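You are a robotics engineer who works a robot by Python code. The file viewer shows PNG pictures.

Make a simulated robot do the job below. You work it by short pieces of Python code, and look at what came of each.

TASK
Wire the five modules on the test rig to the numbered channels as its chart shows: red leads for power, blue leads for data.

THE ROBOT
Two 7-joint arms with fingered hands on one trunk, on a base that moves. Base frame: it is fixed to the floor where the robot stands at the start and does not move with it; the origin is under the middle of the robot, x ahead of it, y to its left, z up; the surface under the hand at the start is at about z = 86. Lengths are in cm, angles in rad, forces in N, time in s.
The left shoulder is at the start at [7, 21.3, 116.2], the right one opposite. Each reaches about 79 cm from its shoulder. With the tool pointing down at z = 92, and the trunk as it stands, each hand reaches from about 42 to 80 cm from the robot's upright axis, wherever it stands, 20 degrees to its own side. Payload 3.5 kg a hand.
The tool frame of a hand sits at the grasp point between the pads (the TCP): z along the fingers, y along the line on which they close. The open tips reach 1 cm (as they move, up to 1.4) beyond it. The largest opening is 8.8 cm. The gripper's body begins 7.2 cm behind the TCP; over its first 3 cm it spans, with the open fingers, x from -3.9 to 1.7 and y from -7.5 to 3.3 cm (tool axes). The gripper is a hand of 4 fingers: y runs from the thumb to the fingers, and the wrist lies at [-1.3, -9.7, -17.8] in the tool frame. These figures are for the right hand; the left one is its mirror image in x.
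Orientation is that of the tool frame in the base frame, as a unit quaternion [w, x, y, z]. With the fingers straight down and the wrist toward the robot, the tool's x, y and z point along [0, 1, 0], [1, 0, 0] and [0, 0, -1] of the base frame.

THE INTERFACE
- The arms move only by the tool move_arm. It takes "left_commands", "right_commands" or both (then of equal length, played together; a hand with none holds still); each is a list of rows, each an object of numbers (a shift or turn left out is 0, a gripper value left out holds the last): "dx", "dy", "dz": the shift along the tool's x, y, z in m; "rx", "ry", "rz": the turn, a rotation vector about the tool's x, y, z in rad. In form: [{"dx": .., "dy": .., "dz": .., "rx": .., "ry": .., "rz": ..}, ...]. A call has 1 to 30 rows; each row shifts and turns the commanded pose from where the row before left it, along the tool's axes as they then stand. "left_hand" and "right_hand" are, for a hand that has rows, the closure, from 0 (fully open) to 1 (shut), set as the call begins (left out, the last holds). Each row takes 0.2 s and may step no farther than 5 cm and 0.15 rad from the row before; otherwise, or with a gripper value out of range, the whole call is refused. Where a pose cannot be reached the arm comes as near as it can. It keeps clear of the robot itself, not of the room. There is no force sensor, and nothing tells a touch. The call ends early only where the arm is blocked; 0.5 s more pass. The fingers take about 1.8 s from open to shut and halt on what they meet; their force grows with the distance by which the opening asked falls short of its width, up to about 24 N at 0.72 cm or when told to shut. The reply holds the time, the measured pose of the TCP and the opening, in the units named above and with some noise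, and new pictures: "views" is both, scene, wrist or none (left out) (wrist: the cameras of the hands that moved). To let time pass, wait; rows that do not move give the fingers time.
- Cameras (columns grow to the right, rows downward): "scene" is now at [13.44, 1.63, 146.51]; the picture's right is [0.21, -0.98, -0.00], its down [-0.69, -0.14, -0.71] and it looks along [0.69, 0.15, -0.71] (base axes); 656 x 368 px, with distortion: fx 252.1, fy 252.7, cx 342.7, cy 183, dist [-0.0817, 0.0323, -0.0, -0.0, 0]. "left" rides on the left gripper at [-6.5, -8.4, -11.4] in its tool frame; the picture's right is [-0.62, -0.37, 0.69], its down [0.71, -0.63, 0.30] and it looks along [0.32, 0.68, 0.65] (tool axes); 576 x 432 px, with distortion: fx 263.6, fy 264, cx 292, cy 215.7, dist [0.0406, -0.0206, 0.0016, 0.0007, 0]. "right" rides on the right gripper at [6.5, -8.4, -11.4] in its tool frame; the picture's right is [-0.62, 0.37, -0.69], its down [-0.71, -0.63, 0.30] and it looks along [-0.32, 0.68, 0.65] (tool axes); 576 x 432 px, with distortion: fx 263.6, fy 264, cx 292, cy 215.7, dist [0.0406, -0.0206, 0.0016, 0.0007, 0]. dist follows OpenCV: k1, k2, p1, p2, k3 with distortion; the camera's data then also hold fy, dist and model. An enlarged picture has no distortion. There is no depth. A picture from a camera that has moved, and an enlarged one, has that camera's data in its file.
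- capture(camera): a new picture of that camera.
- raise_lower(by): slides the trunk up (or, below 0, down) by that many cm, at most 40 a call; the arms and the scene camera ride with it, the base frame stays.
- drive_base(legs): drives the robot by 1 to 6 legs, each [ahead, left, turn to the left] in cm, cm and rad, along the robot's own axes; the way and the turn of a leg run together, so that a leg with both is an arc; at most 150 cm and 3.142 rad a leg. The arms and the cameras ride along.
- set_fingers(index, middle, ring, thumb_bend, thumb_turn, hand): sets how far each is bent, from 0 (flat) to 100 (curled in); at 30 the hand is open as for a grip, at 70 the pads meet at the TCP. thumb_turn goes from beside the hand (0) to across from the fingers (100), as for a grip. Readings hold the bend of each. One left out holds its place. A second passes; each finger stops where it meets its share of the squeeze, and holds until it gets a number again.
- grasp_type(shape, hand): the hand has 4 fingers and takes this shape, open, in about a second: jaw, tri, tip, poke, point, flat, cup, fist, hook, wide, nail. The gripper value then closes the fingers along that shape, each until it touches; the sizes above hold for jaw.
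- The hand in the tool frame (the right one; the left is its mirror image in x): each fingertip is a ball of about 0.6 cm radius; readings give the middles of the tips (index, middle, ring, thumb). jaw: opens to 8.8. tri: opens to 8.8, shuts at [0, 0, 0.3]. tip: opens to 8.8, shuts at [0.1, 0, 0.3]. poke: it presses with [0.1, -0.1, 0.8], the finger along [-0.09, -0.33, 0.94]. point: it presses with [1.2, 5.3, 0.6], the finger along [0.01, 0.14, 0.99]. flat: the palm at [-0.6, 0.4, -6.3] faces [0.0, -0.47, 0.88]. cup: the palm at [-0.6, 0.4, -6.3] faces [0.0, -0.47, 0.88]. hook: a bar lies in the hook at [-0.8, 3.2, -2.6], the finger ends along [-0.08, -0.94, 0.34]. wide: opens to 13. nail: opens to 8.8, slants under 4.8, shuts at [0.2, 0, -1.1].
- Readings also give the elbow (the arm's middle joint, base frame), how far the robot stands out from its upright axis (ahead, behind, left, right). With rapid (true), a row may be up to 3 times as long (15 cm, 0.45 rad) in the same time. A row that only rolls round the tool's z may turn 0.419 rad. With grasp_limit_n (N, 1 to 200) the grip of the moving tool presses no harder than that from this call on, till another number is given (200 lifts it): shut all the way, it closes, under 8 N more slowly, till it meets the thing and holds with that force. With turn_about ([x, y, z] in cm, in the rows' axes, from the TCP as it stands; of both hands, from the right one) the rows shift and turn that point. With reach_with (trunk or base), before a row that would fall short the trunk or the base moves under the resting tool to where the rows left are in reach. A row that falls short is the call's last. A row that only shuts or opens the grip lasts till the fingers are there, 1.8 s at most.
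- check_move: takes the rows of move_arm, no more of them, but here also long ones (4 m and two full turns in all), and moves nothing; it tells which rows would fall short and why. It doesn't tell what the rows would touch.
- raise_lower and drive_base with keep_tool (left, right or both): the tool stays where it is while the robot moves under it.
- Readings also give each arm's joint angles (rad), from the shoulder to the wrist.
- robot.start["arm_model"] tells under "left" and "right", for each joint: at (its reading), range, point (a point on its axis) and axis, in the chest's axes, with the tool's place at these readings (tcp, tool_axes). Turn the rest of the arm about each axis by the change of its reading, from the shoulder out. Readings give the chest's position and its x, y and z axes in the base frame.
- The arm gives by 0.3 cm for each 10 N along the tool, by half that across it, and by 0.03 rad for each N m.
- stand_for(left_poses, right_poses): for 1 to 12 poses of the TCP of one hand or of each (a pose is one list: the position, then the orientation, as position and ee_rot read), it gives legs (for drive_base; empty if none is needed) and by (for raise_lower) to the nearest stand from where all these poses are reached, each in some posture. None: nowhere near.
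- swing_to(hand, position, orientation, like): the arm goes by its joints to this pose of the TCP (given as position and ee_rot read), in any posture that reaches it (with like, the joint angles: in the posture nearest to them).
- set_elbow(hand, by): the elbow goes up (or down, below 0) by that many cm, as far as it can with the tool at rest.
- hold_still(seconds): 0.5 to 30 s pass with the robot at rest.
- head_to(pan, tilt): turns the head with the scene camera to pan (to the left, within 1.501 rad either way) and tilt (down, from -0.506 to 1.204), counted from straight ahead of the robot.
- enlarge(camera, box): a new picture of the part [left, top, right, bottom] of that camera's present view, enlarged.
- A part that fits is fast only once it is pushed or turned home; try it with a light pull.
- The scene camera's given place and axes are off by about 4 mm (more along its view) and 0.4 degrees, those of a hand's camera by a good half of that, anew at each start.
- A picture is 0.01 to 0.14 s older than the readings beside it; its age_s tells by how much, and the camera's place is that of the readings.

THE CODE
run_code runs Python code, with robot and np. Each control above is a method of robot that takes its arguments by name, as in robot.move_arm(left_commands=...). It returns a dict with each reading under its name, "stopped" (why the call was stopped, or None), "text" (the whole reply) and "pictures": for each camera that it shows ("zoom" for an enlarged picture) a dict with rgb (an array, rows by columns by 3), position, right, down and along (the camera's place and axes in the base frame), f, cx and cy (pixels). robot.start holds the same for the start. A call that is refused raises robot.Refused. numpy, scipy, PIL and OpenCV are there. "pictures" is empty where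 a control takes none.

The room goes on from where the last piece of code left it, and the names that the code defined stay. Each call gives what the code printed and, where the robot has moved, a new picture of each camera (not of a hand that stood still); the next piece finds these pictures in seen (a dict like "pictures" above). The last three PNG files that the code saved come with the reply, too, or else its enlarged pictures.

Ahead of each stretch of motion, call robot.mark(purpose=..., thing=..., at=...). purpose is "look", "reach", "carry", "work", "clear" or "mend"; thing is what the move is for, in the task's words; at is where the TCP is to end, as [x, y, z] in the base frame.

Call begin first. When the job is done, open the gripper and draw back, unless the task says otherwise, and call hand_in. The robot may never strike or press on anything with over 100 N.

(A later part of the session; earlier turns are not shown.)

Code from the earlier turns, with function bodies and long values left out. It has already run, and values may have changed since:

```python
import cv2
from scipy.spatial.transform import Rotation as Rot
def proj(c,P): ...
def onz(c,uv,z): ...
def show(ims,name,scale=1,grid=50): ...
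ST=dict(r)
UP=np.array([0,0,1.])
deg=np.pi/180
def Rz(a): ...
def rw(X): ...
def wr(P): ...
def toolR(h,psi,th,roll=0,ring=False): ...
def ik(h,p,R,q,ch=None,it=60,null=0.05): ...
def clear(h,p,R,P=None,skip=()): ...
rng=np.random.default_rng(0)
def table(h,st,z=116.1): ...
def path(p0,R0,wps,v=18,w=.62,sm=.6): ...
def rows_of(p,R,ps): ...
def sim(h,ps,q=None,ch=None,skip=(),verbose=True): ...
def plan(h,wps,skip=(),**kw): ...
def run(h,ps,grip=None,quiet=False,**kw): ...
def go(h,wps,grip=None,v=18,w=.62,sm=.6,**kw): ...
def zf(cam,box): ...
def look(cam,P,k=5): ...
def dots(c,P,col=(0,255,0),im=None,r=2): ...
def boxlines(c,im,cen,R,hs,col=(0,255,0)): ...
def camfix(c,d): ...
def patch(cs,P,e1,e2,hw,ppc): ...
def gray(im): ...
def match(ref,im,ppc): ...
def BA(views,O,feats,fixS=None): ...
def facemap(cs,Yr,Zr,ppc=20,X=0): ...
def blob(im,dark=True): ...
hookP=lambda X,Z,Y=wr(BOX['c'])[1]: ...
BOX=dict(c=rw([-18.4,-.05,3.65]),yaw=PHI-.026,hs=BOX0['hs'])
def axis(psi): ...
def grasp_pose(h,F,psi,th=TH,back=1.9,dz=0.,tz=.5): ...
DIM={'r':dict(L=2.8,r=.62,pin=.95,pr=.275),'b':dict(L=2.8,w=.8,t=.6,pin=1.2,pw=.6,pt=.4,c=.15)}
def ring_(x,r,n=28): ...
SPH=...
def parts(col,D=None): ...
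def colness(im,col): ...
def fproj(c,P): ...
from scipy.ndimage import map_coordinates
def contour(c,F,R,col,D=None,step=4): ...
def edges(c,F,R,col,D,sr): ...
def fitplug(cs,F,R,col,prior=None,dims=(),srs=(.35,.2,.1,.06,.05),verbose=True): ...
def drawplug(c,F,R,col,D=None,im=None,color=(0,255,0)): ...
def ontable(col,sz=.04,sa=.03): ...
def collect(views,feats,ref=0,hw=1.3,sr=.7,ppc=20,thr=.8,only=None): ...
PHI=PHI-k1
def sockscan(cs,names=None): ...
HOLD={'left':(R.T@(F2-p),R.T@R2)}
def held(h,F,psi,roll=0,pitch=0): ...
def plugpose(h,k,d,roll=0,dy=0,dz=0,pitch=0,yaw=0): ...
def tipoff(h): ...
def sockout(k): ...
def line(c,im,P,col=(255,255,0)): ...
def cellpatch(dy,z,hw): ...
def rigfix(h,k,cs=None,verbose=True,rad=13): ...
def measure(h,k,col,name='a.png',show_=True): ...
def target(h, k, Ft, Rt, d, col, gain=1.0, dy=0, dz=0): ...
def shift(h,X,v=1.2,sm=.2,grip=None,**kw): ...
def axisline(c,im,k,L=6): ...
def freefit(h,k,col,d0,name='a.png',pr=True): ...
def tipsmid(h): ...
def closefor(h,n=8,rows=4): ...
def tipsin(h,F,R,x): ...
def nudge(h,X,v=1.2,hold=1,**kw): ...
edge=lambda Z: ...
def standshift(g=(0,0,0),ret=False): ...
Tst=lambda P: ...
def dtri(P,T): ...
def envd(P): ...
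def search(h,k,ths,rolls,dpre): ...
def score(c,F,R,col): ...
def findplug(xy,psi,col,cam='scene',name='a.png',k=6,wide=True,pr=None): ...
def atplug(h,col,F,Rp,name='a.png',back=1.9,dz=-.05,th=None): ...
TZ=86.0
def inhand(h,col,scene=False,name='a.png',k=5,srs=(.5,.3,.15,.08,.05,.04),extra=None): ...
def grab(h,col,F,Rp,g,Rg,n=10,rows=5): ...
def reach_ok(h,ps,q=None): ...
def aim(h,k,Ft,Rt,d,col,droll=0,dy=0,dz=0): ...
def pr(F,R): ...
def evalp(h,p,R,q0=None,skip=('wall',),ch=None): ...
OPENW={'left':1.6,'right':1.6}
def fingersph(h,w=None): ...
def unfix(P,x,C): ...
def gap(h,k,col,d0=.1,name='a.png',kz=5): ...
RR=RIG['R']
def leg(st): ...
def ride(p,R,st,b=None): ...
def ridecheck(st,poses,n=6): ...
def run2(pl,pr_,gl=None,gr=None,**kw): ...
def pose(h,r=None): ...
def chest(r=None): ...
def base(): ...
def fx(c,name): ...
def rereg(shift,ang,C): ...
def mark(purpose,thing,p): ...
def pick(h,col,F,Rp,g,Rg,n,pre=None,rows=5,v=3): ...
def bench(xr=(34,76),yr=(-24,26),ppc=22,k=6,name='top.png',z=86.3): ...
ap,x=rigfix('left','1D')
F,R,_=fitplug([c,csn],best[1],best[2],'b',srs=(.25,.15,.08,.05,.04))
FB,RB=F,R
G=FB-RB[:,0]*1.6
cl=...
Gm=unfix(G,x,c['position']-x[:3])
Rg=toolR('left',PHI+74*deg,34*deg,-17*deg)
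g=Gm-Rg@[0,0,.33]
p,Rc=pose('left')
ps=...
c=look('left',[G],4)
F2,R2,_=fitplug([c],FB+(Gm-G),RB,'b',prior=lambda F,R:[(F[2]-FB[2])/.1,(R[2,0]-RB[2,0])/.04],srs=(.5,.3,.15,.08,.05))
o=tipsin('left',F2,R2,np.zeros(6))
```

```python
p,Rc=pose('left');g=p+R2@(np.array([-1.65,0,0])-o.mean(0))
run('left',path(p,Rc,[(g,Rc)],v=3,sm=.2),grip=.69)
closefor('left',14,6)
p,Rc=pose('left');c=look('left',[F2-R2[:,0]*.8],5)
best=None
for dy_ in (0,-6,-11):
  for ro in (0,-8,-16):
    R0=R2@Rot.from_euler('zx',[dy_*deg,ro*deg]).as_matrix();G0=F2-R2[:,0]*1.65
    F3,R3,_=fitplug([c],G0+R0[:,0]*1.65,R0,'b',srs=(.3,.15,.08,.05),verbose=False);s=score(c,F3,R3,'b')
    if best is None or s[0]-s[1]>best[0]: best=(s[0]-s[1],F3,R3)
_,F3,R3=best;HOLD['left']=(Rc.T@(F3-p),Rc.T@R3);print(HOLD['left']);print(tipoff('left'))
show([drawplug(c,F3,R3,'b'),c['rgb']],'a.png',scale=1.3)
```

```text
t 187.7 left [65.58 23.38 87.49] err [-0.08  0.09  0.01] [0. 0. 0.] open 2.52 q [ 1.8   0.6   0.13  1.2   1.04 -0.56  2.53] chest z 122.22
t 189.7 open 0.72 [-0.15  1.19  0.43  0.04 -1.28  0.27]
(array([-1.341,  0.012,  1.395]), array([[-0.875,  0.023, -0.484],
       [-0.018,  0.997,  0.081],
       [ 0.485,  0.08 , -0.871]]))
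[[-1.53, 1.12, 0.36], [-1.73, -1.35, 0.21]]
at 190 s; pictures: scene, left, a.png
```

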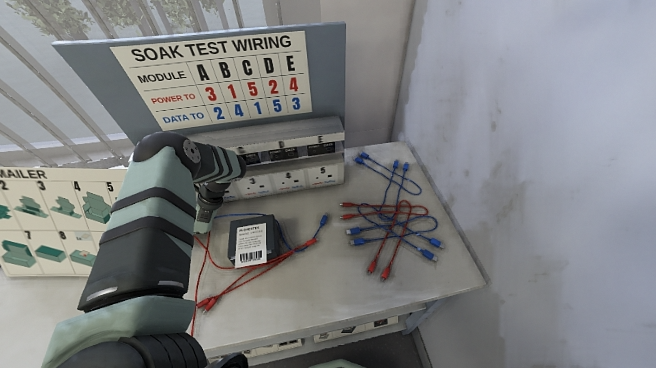

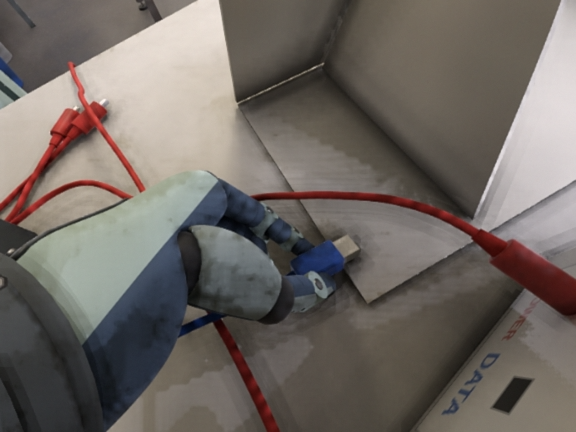

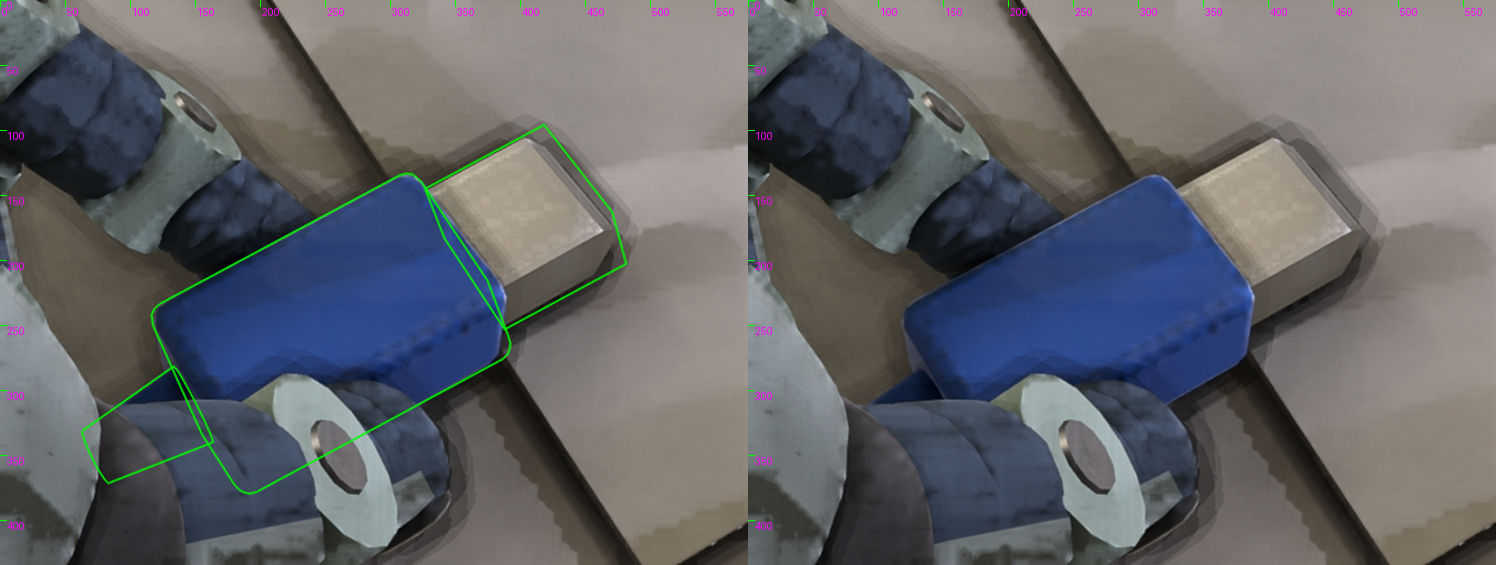

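```python
c6=look('left',[F3+R3[:,0]*.1],6);show([c6],'a.png',scale=2)
```

```text
at 190 s; pictures: a.png
```

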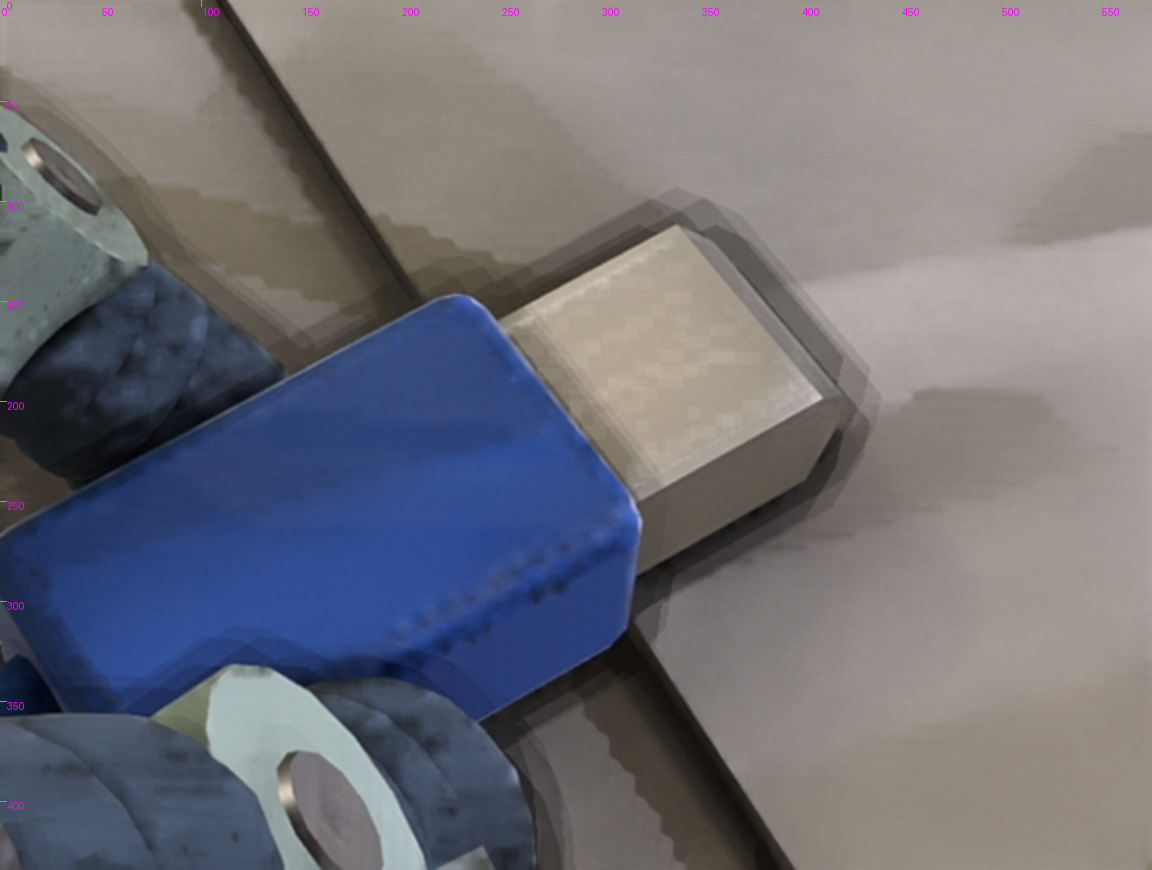

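```python
DIM['b'].update(pin=1.22,sh=1.06,c=.12)
def parts(col,D=None):
    D=D or DIM[col]
    if col=='r':
        L,r=D['L'],D['r']
        body=np.r_[ring_(0,r-.03),ring_(-.04,r),ring_(-L+.04,r),ring_(-L,r-.03)]
        pin=np.r_[ring_(0,D['pr']),SPH*D['pr']+[D['pin']-D['pr'],0,0]]
    else:
        L,c=D['L'],D['c']
        body=np.concatenate([SPH*c+[x,y,z] for x in(-c,-L+c) for y in(D['w']-c,c-D['w']) for z in(D['t']-c,c-D['t'])])
        pin=np.array([[x,sy*(D['pw']-i),sz*(D['pt']-i)] for x,i in((0,0),(D['sh'],0),(D['pin'],.1)) for sy in(1,-1) for sz in(1,-1)])
    rel=np.r_[ring_(-L,.38),ring_(-L-1.0,.26)]
    return [body,rel,pin]
def contour(c,F,R,col,D=None,step=4):
    ps=parts(col,D);hs=[];behind=(c['position']-F)@R[:,0]<.3
    for X in ps:
        u=fproj(c,X@R.T+F);i=cv2.convexHull(u.astype(np.float32),returnPoints=False)[:,0];hs.append((i,u[i]))
    out=[]
    for k in (0,1):
        i,u=hs[k];cen=u.mean(0)
        for j in range(len(i)):
            a,b=u[j],u[(j+1)%len(i)];l=np.linalg.norm(b-a)
            if l<1e-3: continue
            n=np.array([b[1]-a[1],a[0]-b[0]])/l;n*=np.sign(n@(a-cen));m=int(l/step+rng.uniform())
            for t in (np.arange(m)+.5)/max(m,1):
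                x=a+(b-a)*t+n*1.5
                if k==1 and (ps[1][i[j],0]<-3.5 and ps[1][i[(j+1)%len(i)],0]<-3.5): continue
                if any(cv2.pointPolygonTest(hs[o][1].astype(np.float32),(float(x[0]),float(x[1])),True)>-1 for o in range(3) if o!=k and not(k==0 and o==2 and behind)): continue
                out.append((k,i[j],i[(j+1)%len(i)],t,n))
    return out,hs
_edges0=edges
def edges(c,F,R,col,D,sr):
    out=_edges0(c,F,R,col,D,sr)
    k=c['f']/np.linalg.norm(F-c['position'])
    if col=='b' and k>45 and sr<.12*k and '_g' in c:
        P=parts(col,D)[2];v=R.T@(c['position']-F);sy=0 if v[1]>0 else 2;sz=0 if v[2]>0 else 1
        n_=sy+sz;E=[(n_,4+n_),(2-sy+sz,6-sy+sz),(sy+1-sz,5+sy-sz)]
        for a,b in E:
            ua,ub=fproj(c,P[[a,b]]@R.T+F);l=np.linalg.norm(ub-ua);n=np.array([ub[1]-ua[1],ua[0]-ub[0]])/l
            for t in np.linspace(.3,.92,8):
                u=ua+(ub-ua)*t;s=np.arange(-sr-1,sr+1.1,.5);XY=u+s[:,None]*n;w=(ub-ua)/l
                G=np.mean([map_coordinates(c['_g'],[XY[:,1]+w[1]*o,XY[:,0]+w[0]*o],order=1,mode='nearest') for o in(-2,0,2)],0);d=np.abs(G[4:]-G[:-4]);j=d.argmax()
                if d[j]>10 and 0<j<len(d)-1: out.append(((2,a,b,t,n),u+s[j+2]*n))
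    return out
c=look('left',[F3-R3[:,0]*.6],5);p,Rc=pose('left')
for pit in (30,38,46):
    Rp0=toolR('left',0,pit*deg).T
    F4,R4,_=fitplug([c],F3,Rc@Rp0,'b',srs=(.4,.25,.15,.1,.06,.05,.04),verbose=False);Q=Rc.T@R4
    print(Rc.T@(F4-p),'tilt %.1f yaw %.1f roll %.1f'%(np.arctan2(Q[2,0],-Q[0,0])/deg,np.arcsin(Q[1,0])/deg,np.arcsin(Q[1,2])/deg))
F4,R4,D=fitplug([c],F4,R4,'b',srs=(.08,.05,.04),dims=('t','pw','pt'))
HOLD['left']=(Rc.T@(F4-p),Rc.T@R4);print(tipoff('left'))
show([drawplug(c,F4,R4,'b'),c['rgb']],'a.png',scale=1.3)
```

```text
[-1.206  0.159  1.595] tilt 39.5 yaw 5.7 roll -6.2
[-1.207  0.157  1.593] tilt 39.4 yaw 5.7 roll -6.1
[-0.934  0.284  1.973] tilt 55.2 yaw 1.5 roll 2.8
fit b F [65.982 25.191 86.521] yaw 83.4 pitch -6.5 roll -10.2 n [108] {'t': np.float64(0.654), 'pw': np.float64(5.658), 'pt': np.float64(-7.073)}
[[-1.49, 1.14, 0.26], [-1.97, -1.28, 0.53]]
at 190 s; pictures: a.png
```

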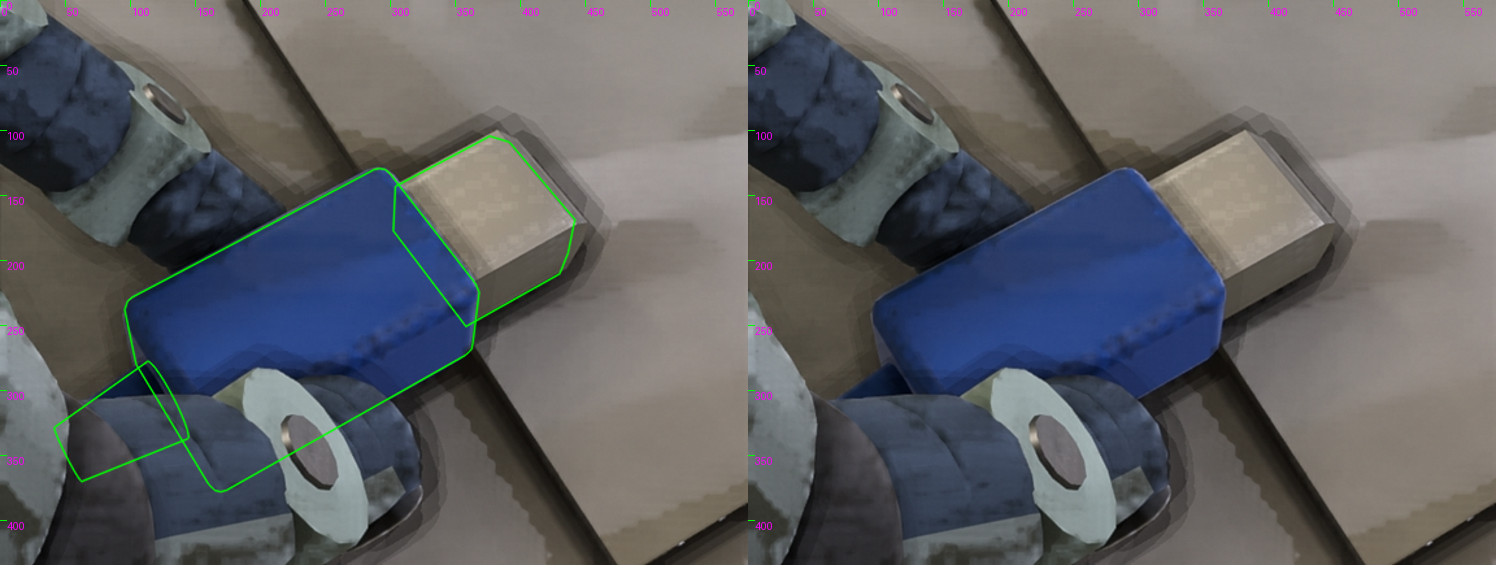

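```python
Rp0=toolR('left',0,39*deg).T
F4,R4,_=fitplug([c],F3,Rc@Rp0,'b',srs=(.4,.25,.15,.1,.06,.05,.04),verbose=False)
im=drawplug(c,F4,R4,'b');E=edges(c,F4,R4,'b',DIM['b'],4)
I=cv2.resize(im,None,fx=2.5,fy=2.5,interpolation=cv2.INTER_CUBIC)
for o,u in E: cv2.circle(I,(int((u[0]+.5)*2.5),int((u[1]+.5)*2.5)),2,(255,0,0) if o[0]<2 else (255,0,255),-1)
cm=(np.clip(c['_cb'],0,.8)*318).astype(np.uint8)
show([I[200:1000,100:1200]],'a.png',grid=0);show([np.dstack([cm]*3)],'b.png',scale=1.5,grid=0)
```

```text
at 190 s; pictures: a.png, b.png
```

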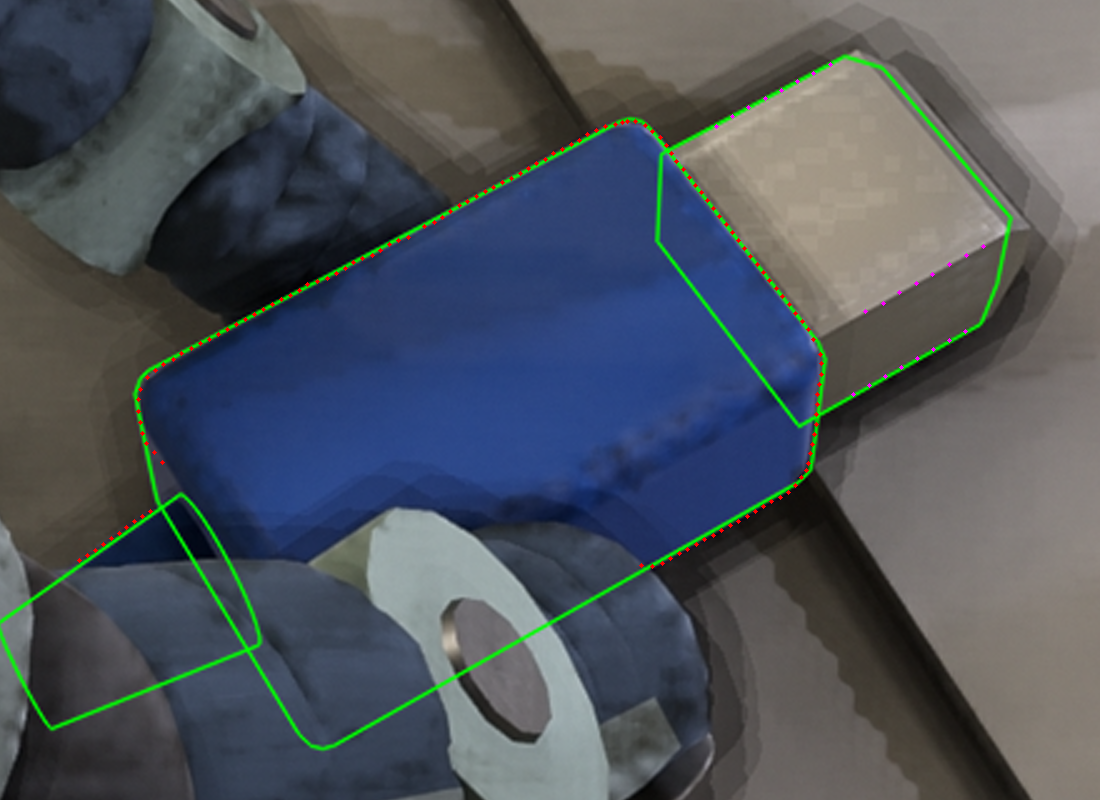

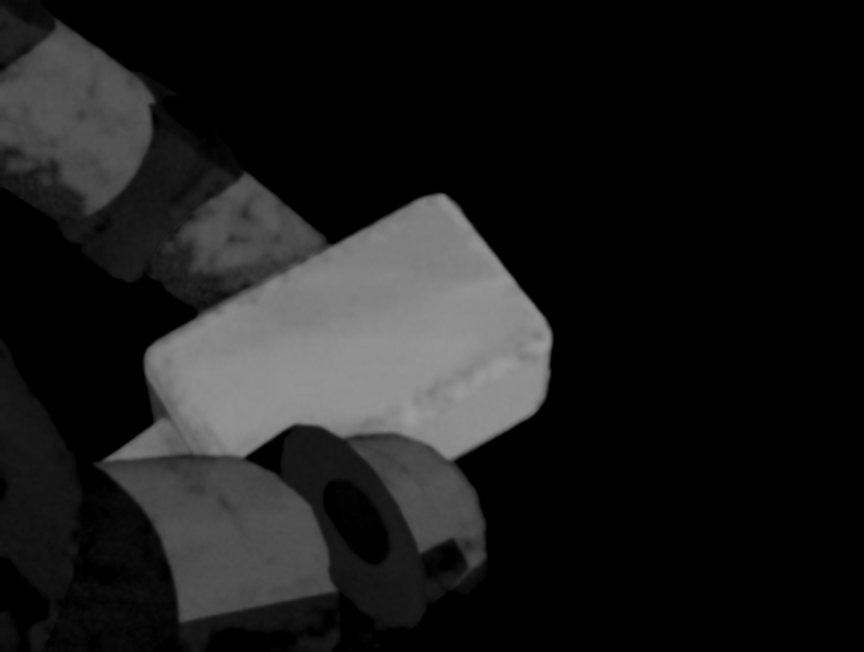

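```python
DIM['b'].update(pin=1.3,sh=1.12)
F4,R4,_=fitplug([c],F4,R4,'b',srs=(.08,.05,.04));HOLD['left']=(Rc.T@(F4-p),Rc.T@R4);print(wr(F4),tipoff('left'))
inhand('left','b');print(tipoff('left'))
OPENW['left']=1.5
Ra=held('left',F4,PHI+70*deg,-14*deg)[1]
w=[(p+UP*2.2+RR@[0,-.1,0],Rc,4),(held('left',rw([-7,22.8,8.2]),PHI+62*deg,-12*deg)[0],held('left',F4,PHI+62*deg,-12*deg)[1],6),
   (*held('left',rw([-4.6,21.5,7.5]),PHI+25*deg,-4*deg),6),(*plugpose('left','1D',2.3,0,dy=-.1),4)]
ps=plan('left',w,skip=('wall',),w=.55)
```

```text
fit b F [66.009 25.163 86.688] yaw 83.6 pitch -7.0 roll -10.1 n [160] {}
[-7.766 20.26   0.598] [[-1.44, 1.2, 0.09], [-1.94, -1.21, 0.36]]
 in tool [-1.211  0.149  1.584] [-0.77   0.098  0.63 ] was [-1.205  0.159  1.593] [-0.766  0.102  0.634] tips [-0.15  1.19  0.43  0.04 -1.28  0.27] score [0.68 0.01]
[[-1.44, 1.2, 0.09], [-1.93, -1.21, 0.36]]
sim rows 21 err 0.00 margin 0.35 q [ 2.19  0.68 -0.33  1.83  0.49  0.53  1.57] elbow [ 49.  13. 133.] {'rig': (1.9, 36, 0), 'board': (1.8, 11, 20), 'table': (0.4, 46, 0), 'box': (3.6, 15, 0)}
check: every row is in reach
left fingertips at the last pose, as now bent (base frame): [[69.8, 26.4, 91.2], [65.9, 25.2, 94.8], [64.6, 24.9, 94.2], [69.7, 23.9, 91.4]]
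at 190 s; pictures: scene, a.png
```

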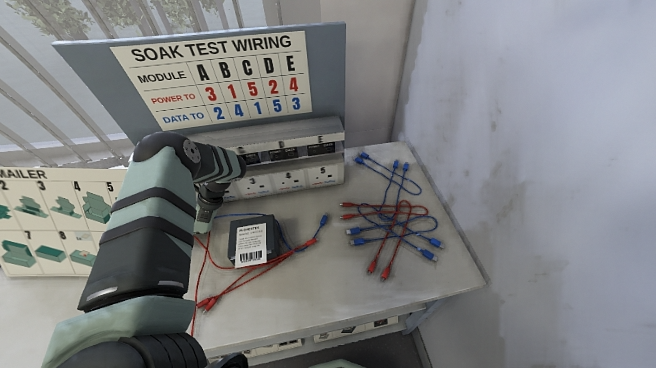

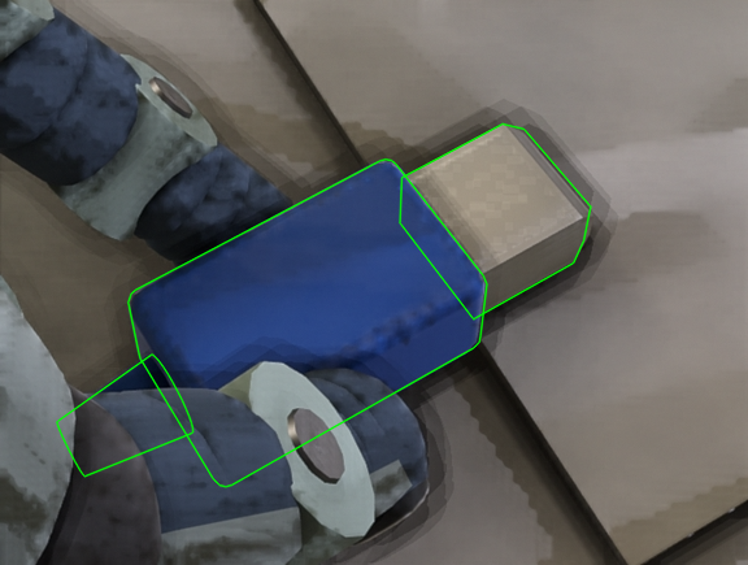

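```python
ps=plan('left',w[:2],skip=('wall',),w=.55)
mark('carry','blue lead plug to channel 1 data',w[-1][0])
r=run('left',ps)
F,R,c=inhand('left','b');print(tipoff('left'),wr(F))
Q=HOLD['left'][1];print('tilt %.1f yaw %.1f roll %.1f'%(np.arctan2(Q[2,0],-Q[0,0])/deg,np.arcsin(Q[1,0])/deg,np.arcsin(Q[1,2])/deg))
```

```text
sim rows 11 err 0.00 margin 0.35 q [ 2.13  0.65 -0.    1.56  1.08 -0.23  2.44] elbow [ 50.  11. 132.] {'rig': (1.9, 36, 0), 'board': (3.1, 33, 10), 'table': (0.4, 46, 0), 'box': (3.6, 15, 0)}
check: every row is in reach
left fingertips at the last pose, as now bent (base frame): [[64.8, 26.9, 94.1], [63.2, 23.1, 97.8], [63.0, 21.8, 97.3], [66.8, 25.6, 94.9]]
t 192.4 left [65.51 25.93 94.76] err [-0.1  -0.11  0.05] [ 0.1  0.  -0.4] open 0.68 q [ 2.14  0.65 -0.01  1.57  1.08 -0.22  2.44] chest z 122.17
 in tool [-1.33   0.227  0.9  ] [-0.931  0.19   0.312] was [-1.211  0.149  1.584] [-0.77   0.098  0.63 ] tips [-0.07  0.79  0.34  0.14 -0.88  0.16] score [0.53 0.04]
[[-1.24, 0.81, 0.13], [-1.81, -0.78, 0.23]] [-7.531 22.554  8.783]
tilt 18.5 yaw 11.0 roll 0.0
at 194 s; pictures: scene, left, a.png
```

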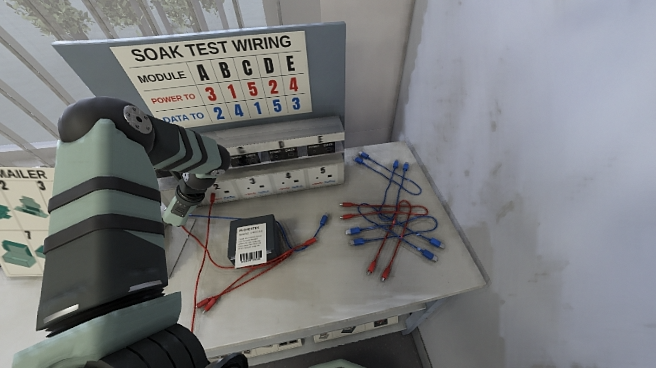

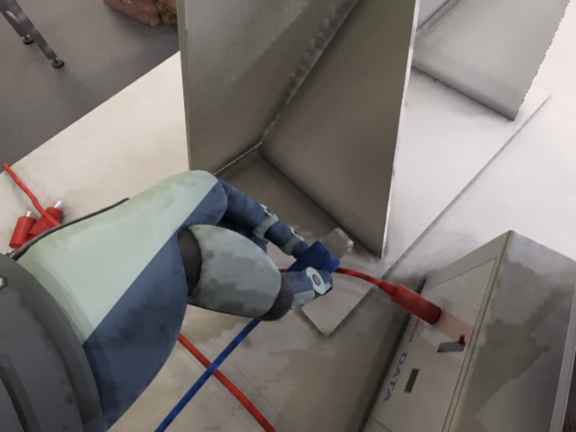

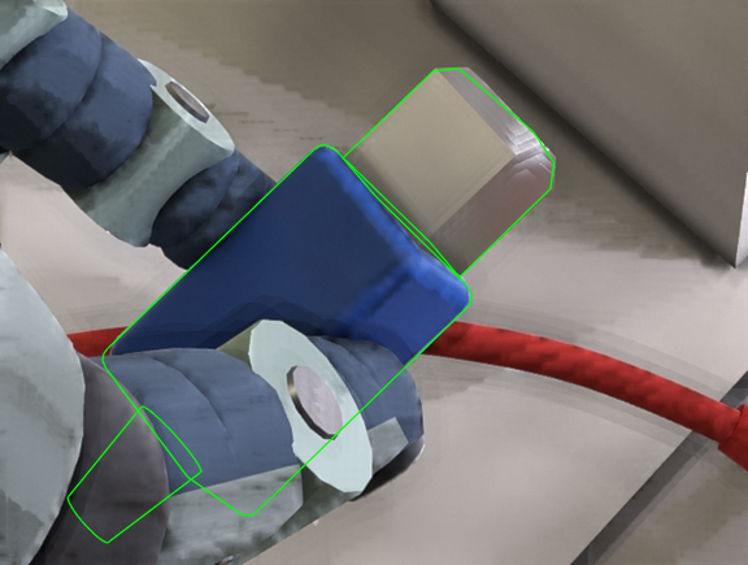

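```python
show([look('scene',[rw([-13,-4,4])],6)],'a.png',scale=2)
show([look('scene',[np.array([55,-6,87])],6)],'b.png',scale=2)
c=robot.capture(camera='right')['pictures']['right'];print(proj(fx(c,'right'),[rw([-13,-6,4])]))
show([look('right',[rw([-15,-8,3])],5)],'c.png',scale=1.8)
```

```text
[[-53.415 131.324]]
at 202 s; pictures: a.png, b.png, c.png
```

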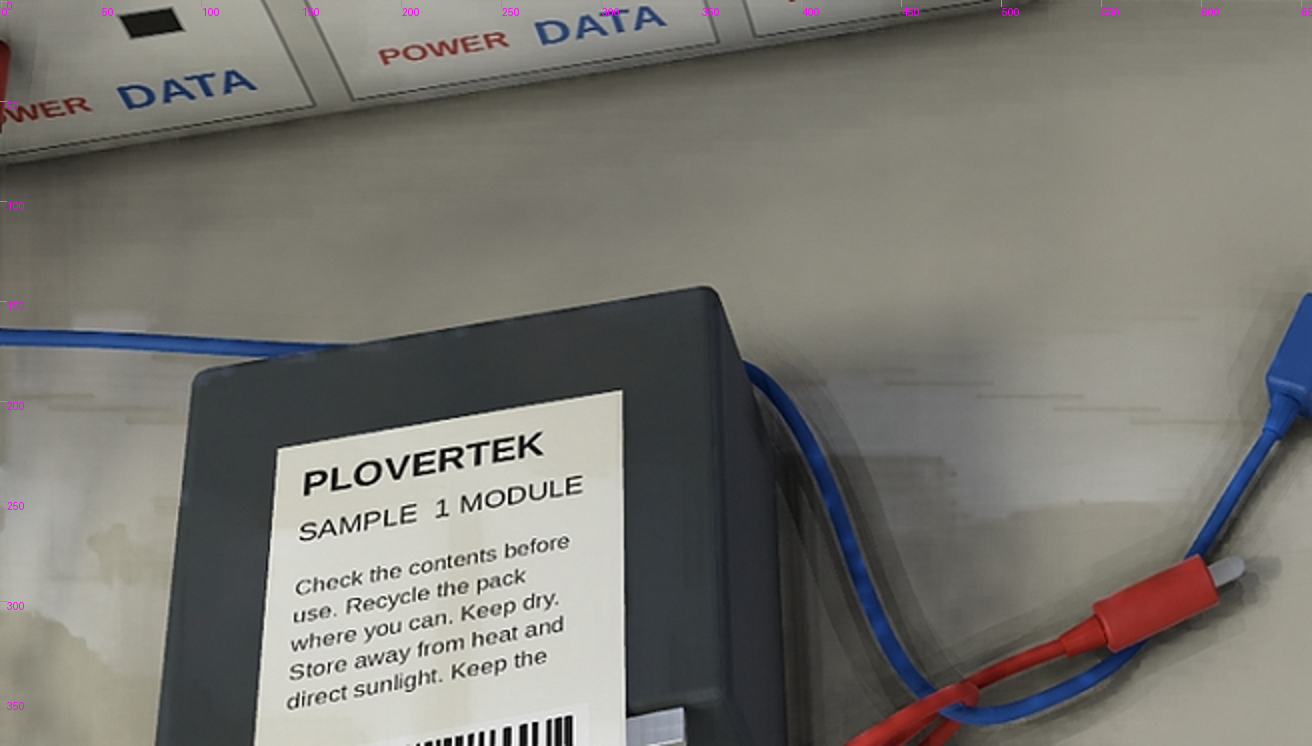

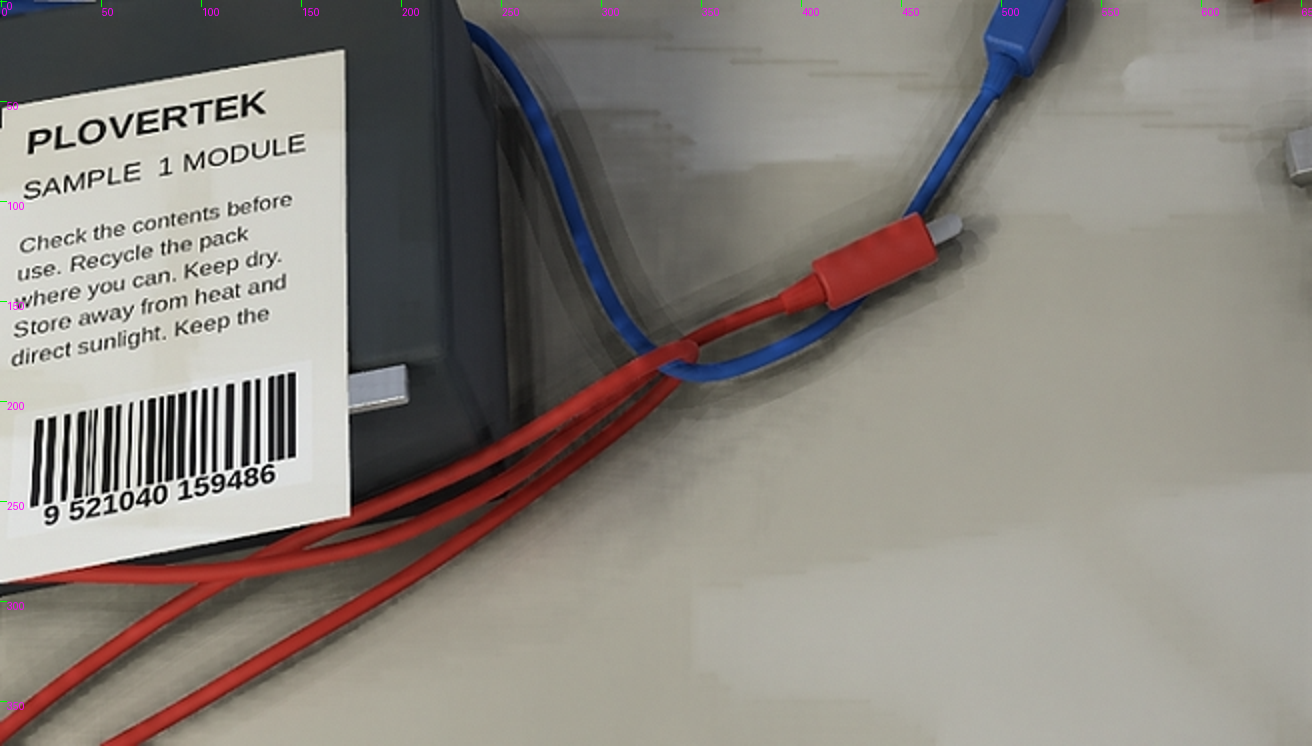

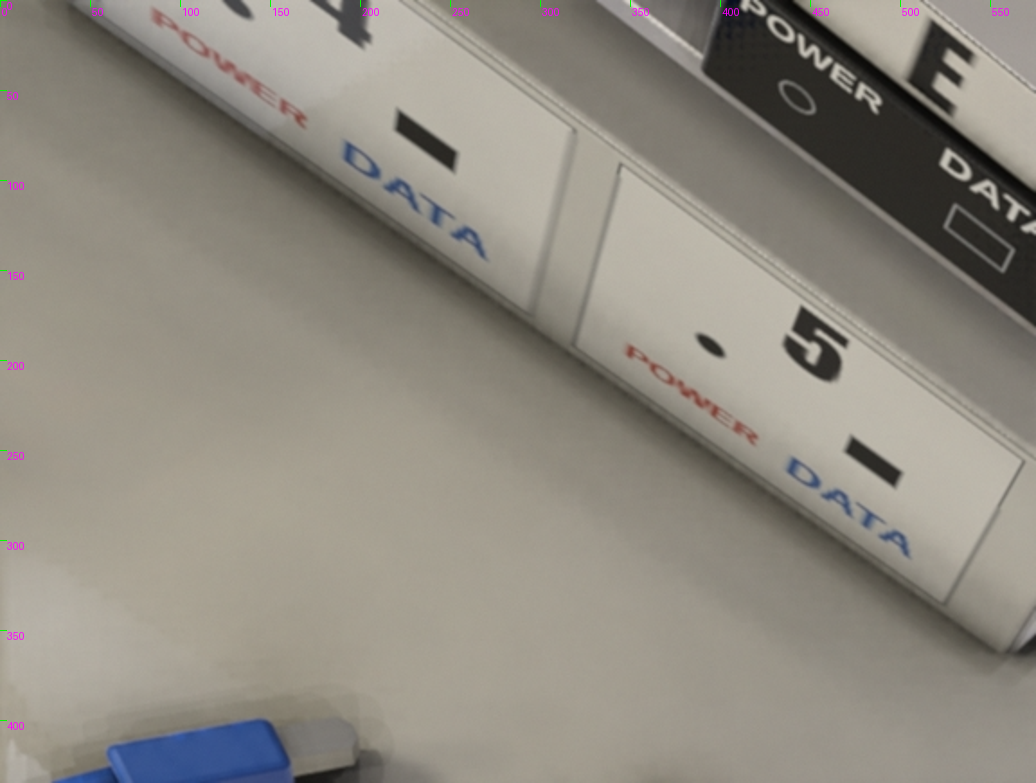

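```python
r=robot.capture(camera='left');show([r['pictures']['left']],'b.png',scale=1.5)
```

```text
at 206 s; pictures: b.png
```

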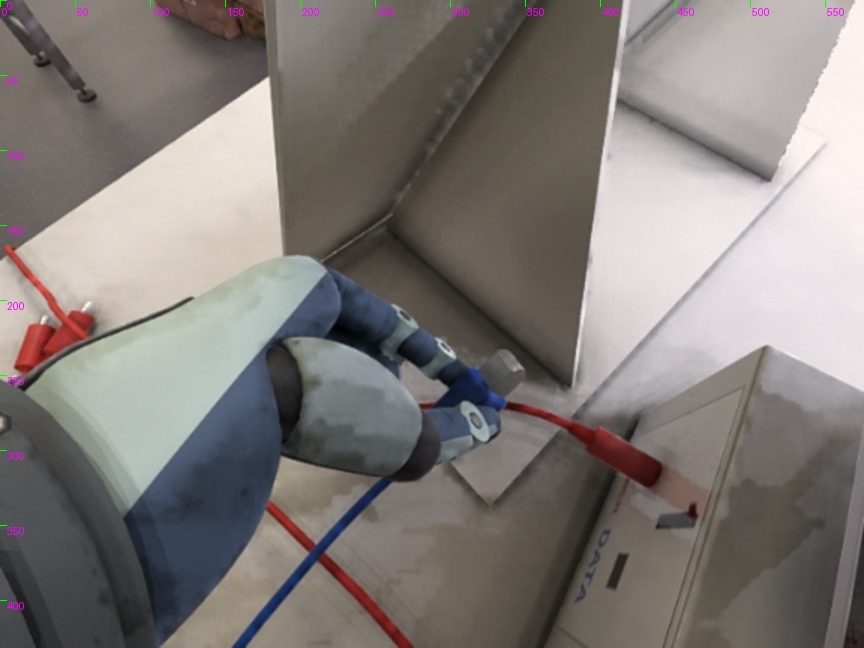

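```python
T=lambda yw,th=38,ro=0,h='left':toolR(h,PHI+yw*deg,th*deg,ro*deg)
w=[(rw([-8.5,15,11]),T(42,38,-8),9),(rw([-8,1,13]),T(10)),(rw([-8,-14,13]),T(-15))]
ps=plan('left',w,v=14)
mark('mend','blue cable caught at the box',w[-1][0])
r=run('left',ps)
show([look('left',[rw([-13,-6,4])],3)],'a.png',scale=1.6)
show([look('scene',[rw([-13,-3,4])],4)],'b.png',scale=1.6)
```

```text
sim rows 18 err 0.00 margin 0.31 q [ 2.15 -0.08  0.32  1.8   1.09 -0.03  2.04] elbow [ 46. -10. 136.] {'rig': (4.2, 36, 1), 'board': (3.2, 33, 0), 'table': (7.4, 46, 0), 'wall': (34.4, 49, 17), 'box': (4.6, 46, 8)}
check: every row is in reach
left fingertips at the last pose, as now bent (base frame): [[69.7, -7.9, 98.7], [65.7, -8.4, 102.4], [64.1, -8.4, 101.9], [69.3, -9.9, 98.8]]
t 214.2 left [69.41 -8.82 98.87] err [ 0.17  0.12 -0.22] [-0.3  0.3  0.1] open 0.01 q [ 2.15 -0.07  0.33  1.8   1.1  -0.02  2.04] chest z 122.25
at 214 s; pictures: scene, left, a.png, b.png
```

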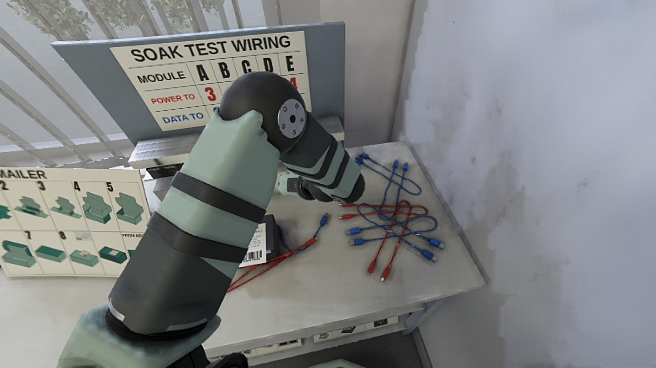

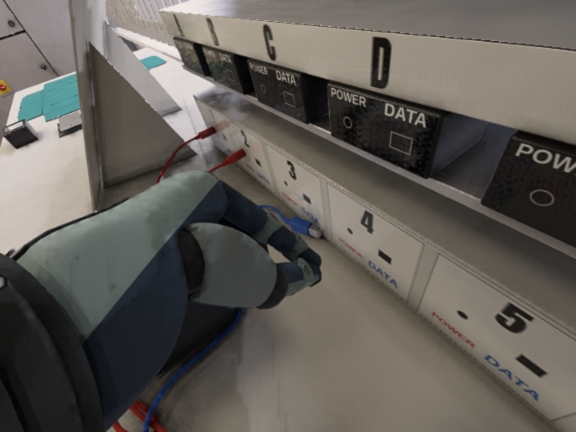

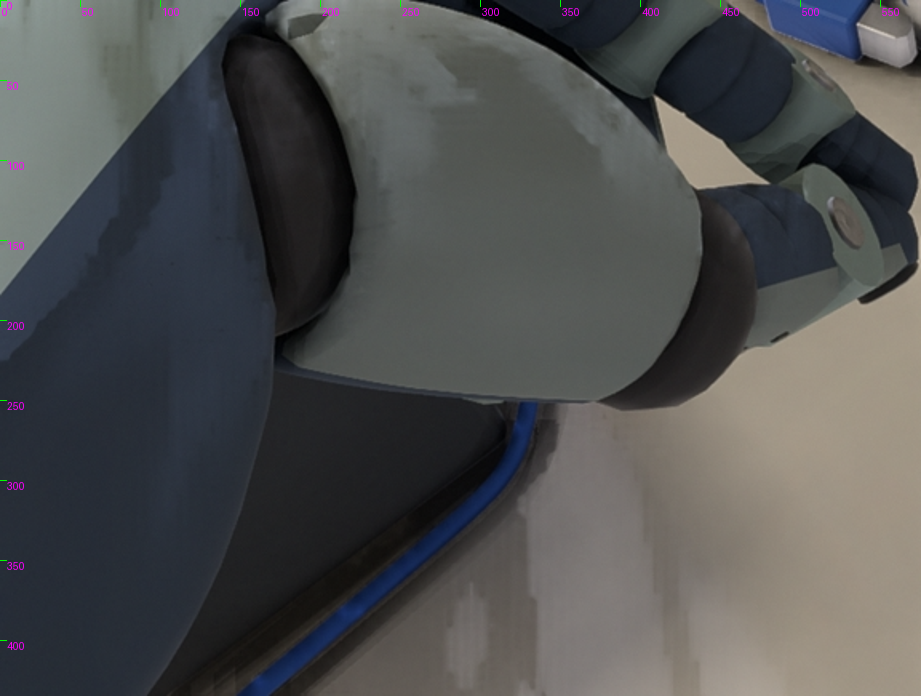

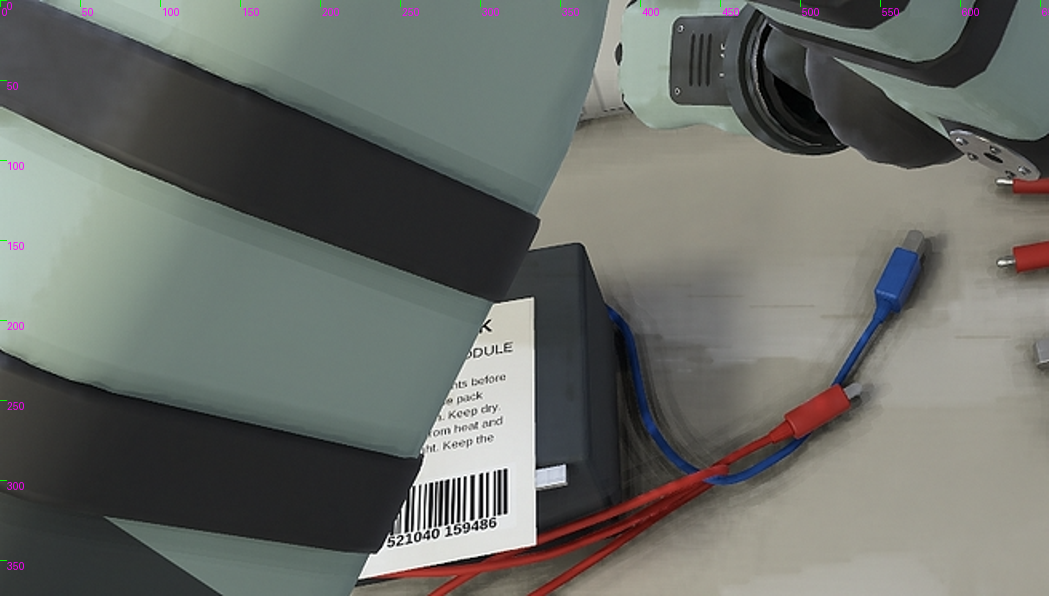

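```python
ca=look('left',[rw([-13,-6,4])],3);cb=look('scene',[rw([-13,-3,4])],4)
cn=BOX['c']+Rz(BOX['yaw'])@np.array([BOX['hs'][0],-BOX['hs'][1],0]);print(BOX,wr(cn))
ims=[]
for c_ in (ca,cb):
    im=dots(c_,[[cn[0],cn[1],TZ+z] for z in range(0,8)]);ims.append(im)
show(ims,'a.png',scale=1.2)
ap,x=rigfix('left','3D');c=ap(look('left',[rw([-3,-1,.6])],5));show([c],'b.png',scale=1.6)
```

```text
{'c': array([57.408,  4.005, 89.85 ]), 'yaw': 0.0756, 'hs': array([5.3 , 5.95, 3.65])} [-13.317  -6.004   3.76 ]
 rigfix n 18 shift(rig) [-0.09   0.202 -0.006] rot [-0.089 -0.019 -0.2  ] resid [0.02 0.03 0.   0.   0.   0.   0.   0.01 0.02 0.01 0.04 0.02 0.02 0.01 0.08 0.05 0.02 0.14]
at 214 s; pictures: a.png, b.png
```

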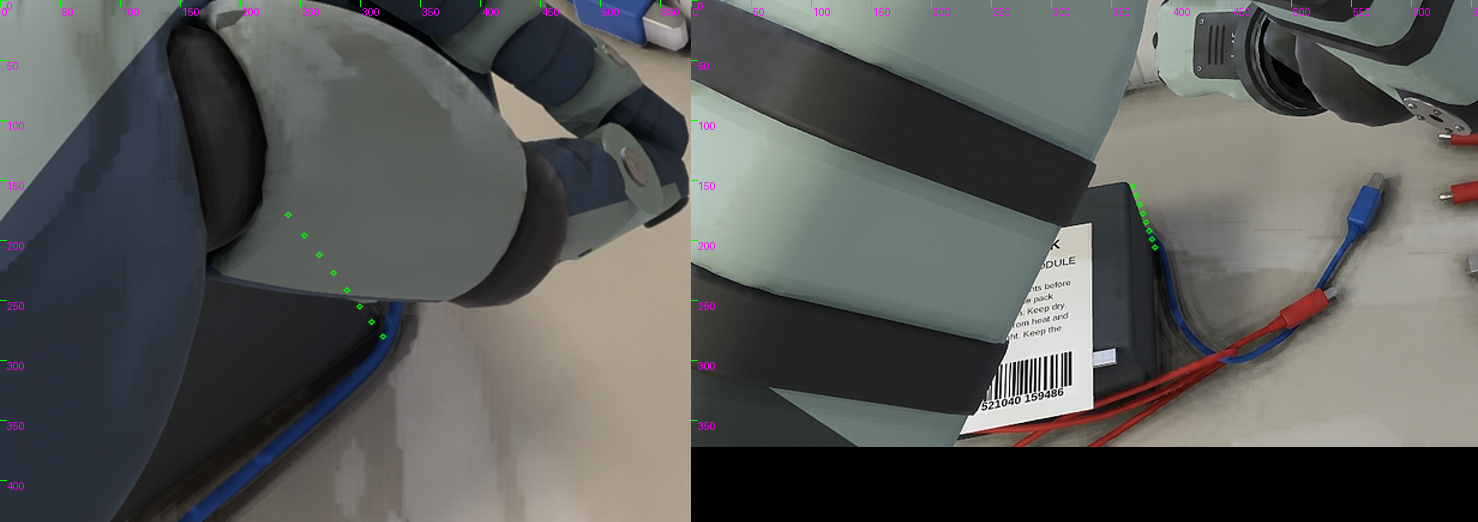

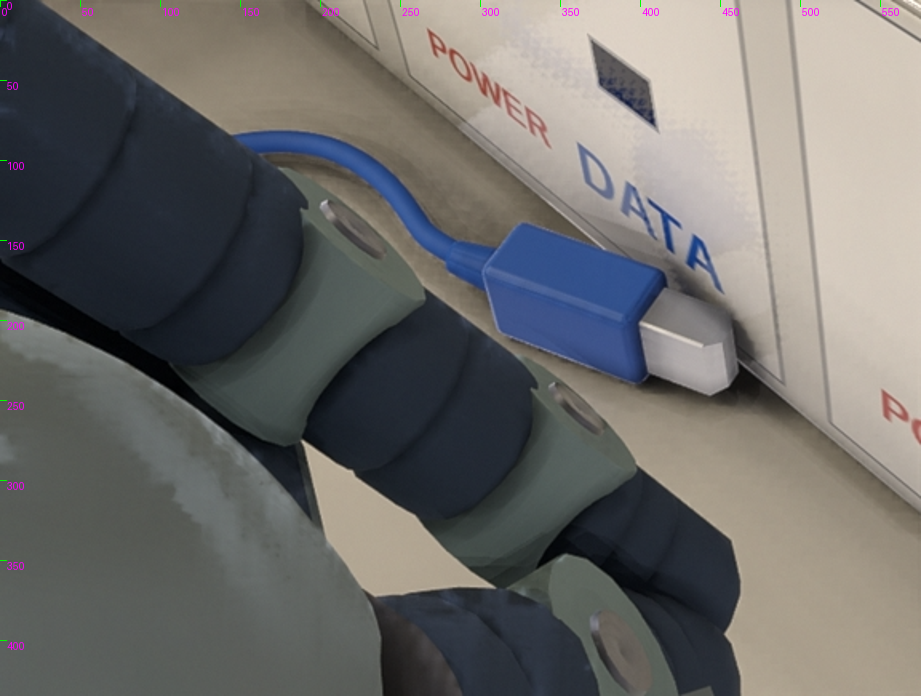

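```python
def ang(R):
    Rr=RR.T@R;return 'yaw %.1f pitch %.1f roll %.1f'%(np.arctan2(Rr[1,0],Rr[0,0])/deg,np.arcsin(Rr[2,0])/deg,np.arctan2(Rr[2,1],Rr[2,2])/deg)
Rx=lambda a:Rot.from_euler('x',a).as_matrix()
ims=[]
for ro,hz in ((90,.8),(0,.6)):
    a=onz(c,(645/1.6,320/1.6),TZ+hz);b=onz(c,(492/1.6,270/1.6),TZ+hz);ps0=np.arctan2(*(a-b)[[1,0]])
    F,R,_=fitplug([c],a,Rz(ps0)@Rx(ro*deg),'b',prior=lambda F,R:[(F[2]-R[2,0]*1.4-TZ-hz)/.1,R[2,0]/.05],srs=(.5,.3,.15,.08,.05),verbose=False)
    print(wr(F),ang(R),score(c,F,R,'b'));ims.append(drawplug(c,F,R,'b'))
    if ro: FB,RB=F,R
show(ims,'a.png',scale=1.3,grid=0)
OPENW['left']=2.2;G=FB-RB[:,0]*1.9;psi=np.arctan2(RB[1,0],RB[0,0]);print(wr(G))
for dyw in (0,10,20):
  for th in (25,38):
    for ro in (0,15):
        Rg=toolR('left',psi+dyw*deg,th*deg,ro*deg);print(dyw,th,ro,evalp('left',G-Rg@[0,0,.33],Rg,skip=('wall','board'))[:3])
```

```text
[-0.712 -2.868  0.74 ] yaw -70.5 pitch 1.7 roll 86.4 (np.float64(0.8678329571106095), np.float64(0.046242774566473986))
[-0.613 -2.69   0.508] yaw -68.6 pitch -1.2 roll 14.4 (np.float64(0.8565587357719086), np.float64(0.03847958704833412))
[-1.346 -1.078  0.685]
0 25 0 (np.float64(9.696302408107244e-05), 0.8115255331974527, {'rig': (-1.9, 41), 'table': (1.1, 43), 'box': (1.9, 20)})
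0 25 15 (np.float64(0.0028385173207841298), 0.5211745534863461, {'rig': (-1.0, 41), 'table': (0.4, 43), 'box': (-1.1, 22)})
0 38 0 (np.float64(8.833550575374485e-05), 0.7524776890607223, {'rig': (-1.6, 41), 'table': (0.6, 46), 'box': (0.2, 20)})
0 38 15 (np.float64(0.0010666176276270735), 0.36287614073349095, {'rig': (-0.9, 41), 'table': (0.2, 43), 'box': (-1.3, 22)})
10 25 0 (np.float64(0.00028829670290513834), 0.7972842672004687, {'rig': (-1.4, 41), 'table': (1.1, 43), 'box': (1.5, 21)})
10 25 15 (np.float64(0.0005748760129729118), 0.5829788628958763, {'rig': (-0.6, 41), 'table': (0.4, 43), 'box': (-1.1, 20)})
10 38 0 (np.float64(6.843071413391308e-05), 0.7299930078501269, {'rig': (-1.1, 41), 'table': (0.6, 46), 'box': (-0.6, 20)})
10 38 15 (np.float64(0.0008195677771033257), 0.4572998389032826, {'rig': (-0.5, 40), 'table': (0.2, 43), 'box': (-2.0, 20)})
20 25 0 (np.float64(0.0002967235350195518), 0.7714272248391818, {'rig': (-0.9, 41), 'table': (1.1, 43), 'box': (1.2, 21)})
20 25 15 (np.float64(0.0032087698009432494), 0.5575201635112106, {'rig': (-0.4, 40), 'table': (0.4, 43), 'box': (-1.1, 20)})
20 38 0 (np.float64(7.588978437790564e-05), 0.7345970515442557, {'rig': (-0.5, 40), 'table': (0.6, 46), 'box': (-0.8, 18)})
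20 38 15 (np.float64(0.0008267644956049948), 0.5468924224738987, {'rig': (-0.2, 40), 'table': (0.2, 43), 'box': (-2.5, 18)})
at 214 s; pictures: a.png
```

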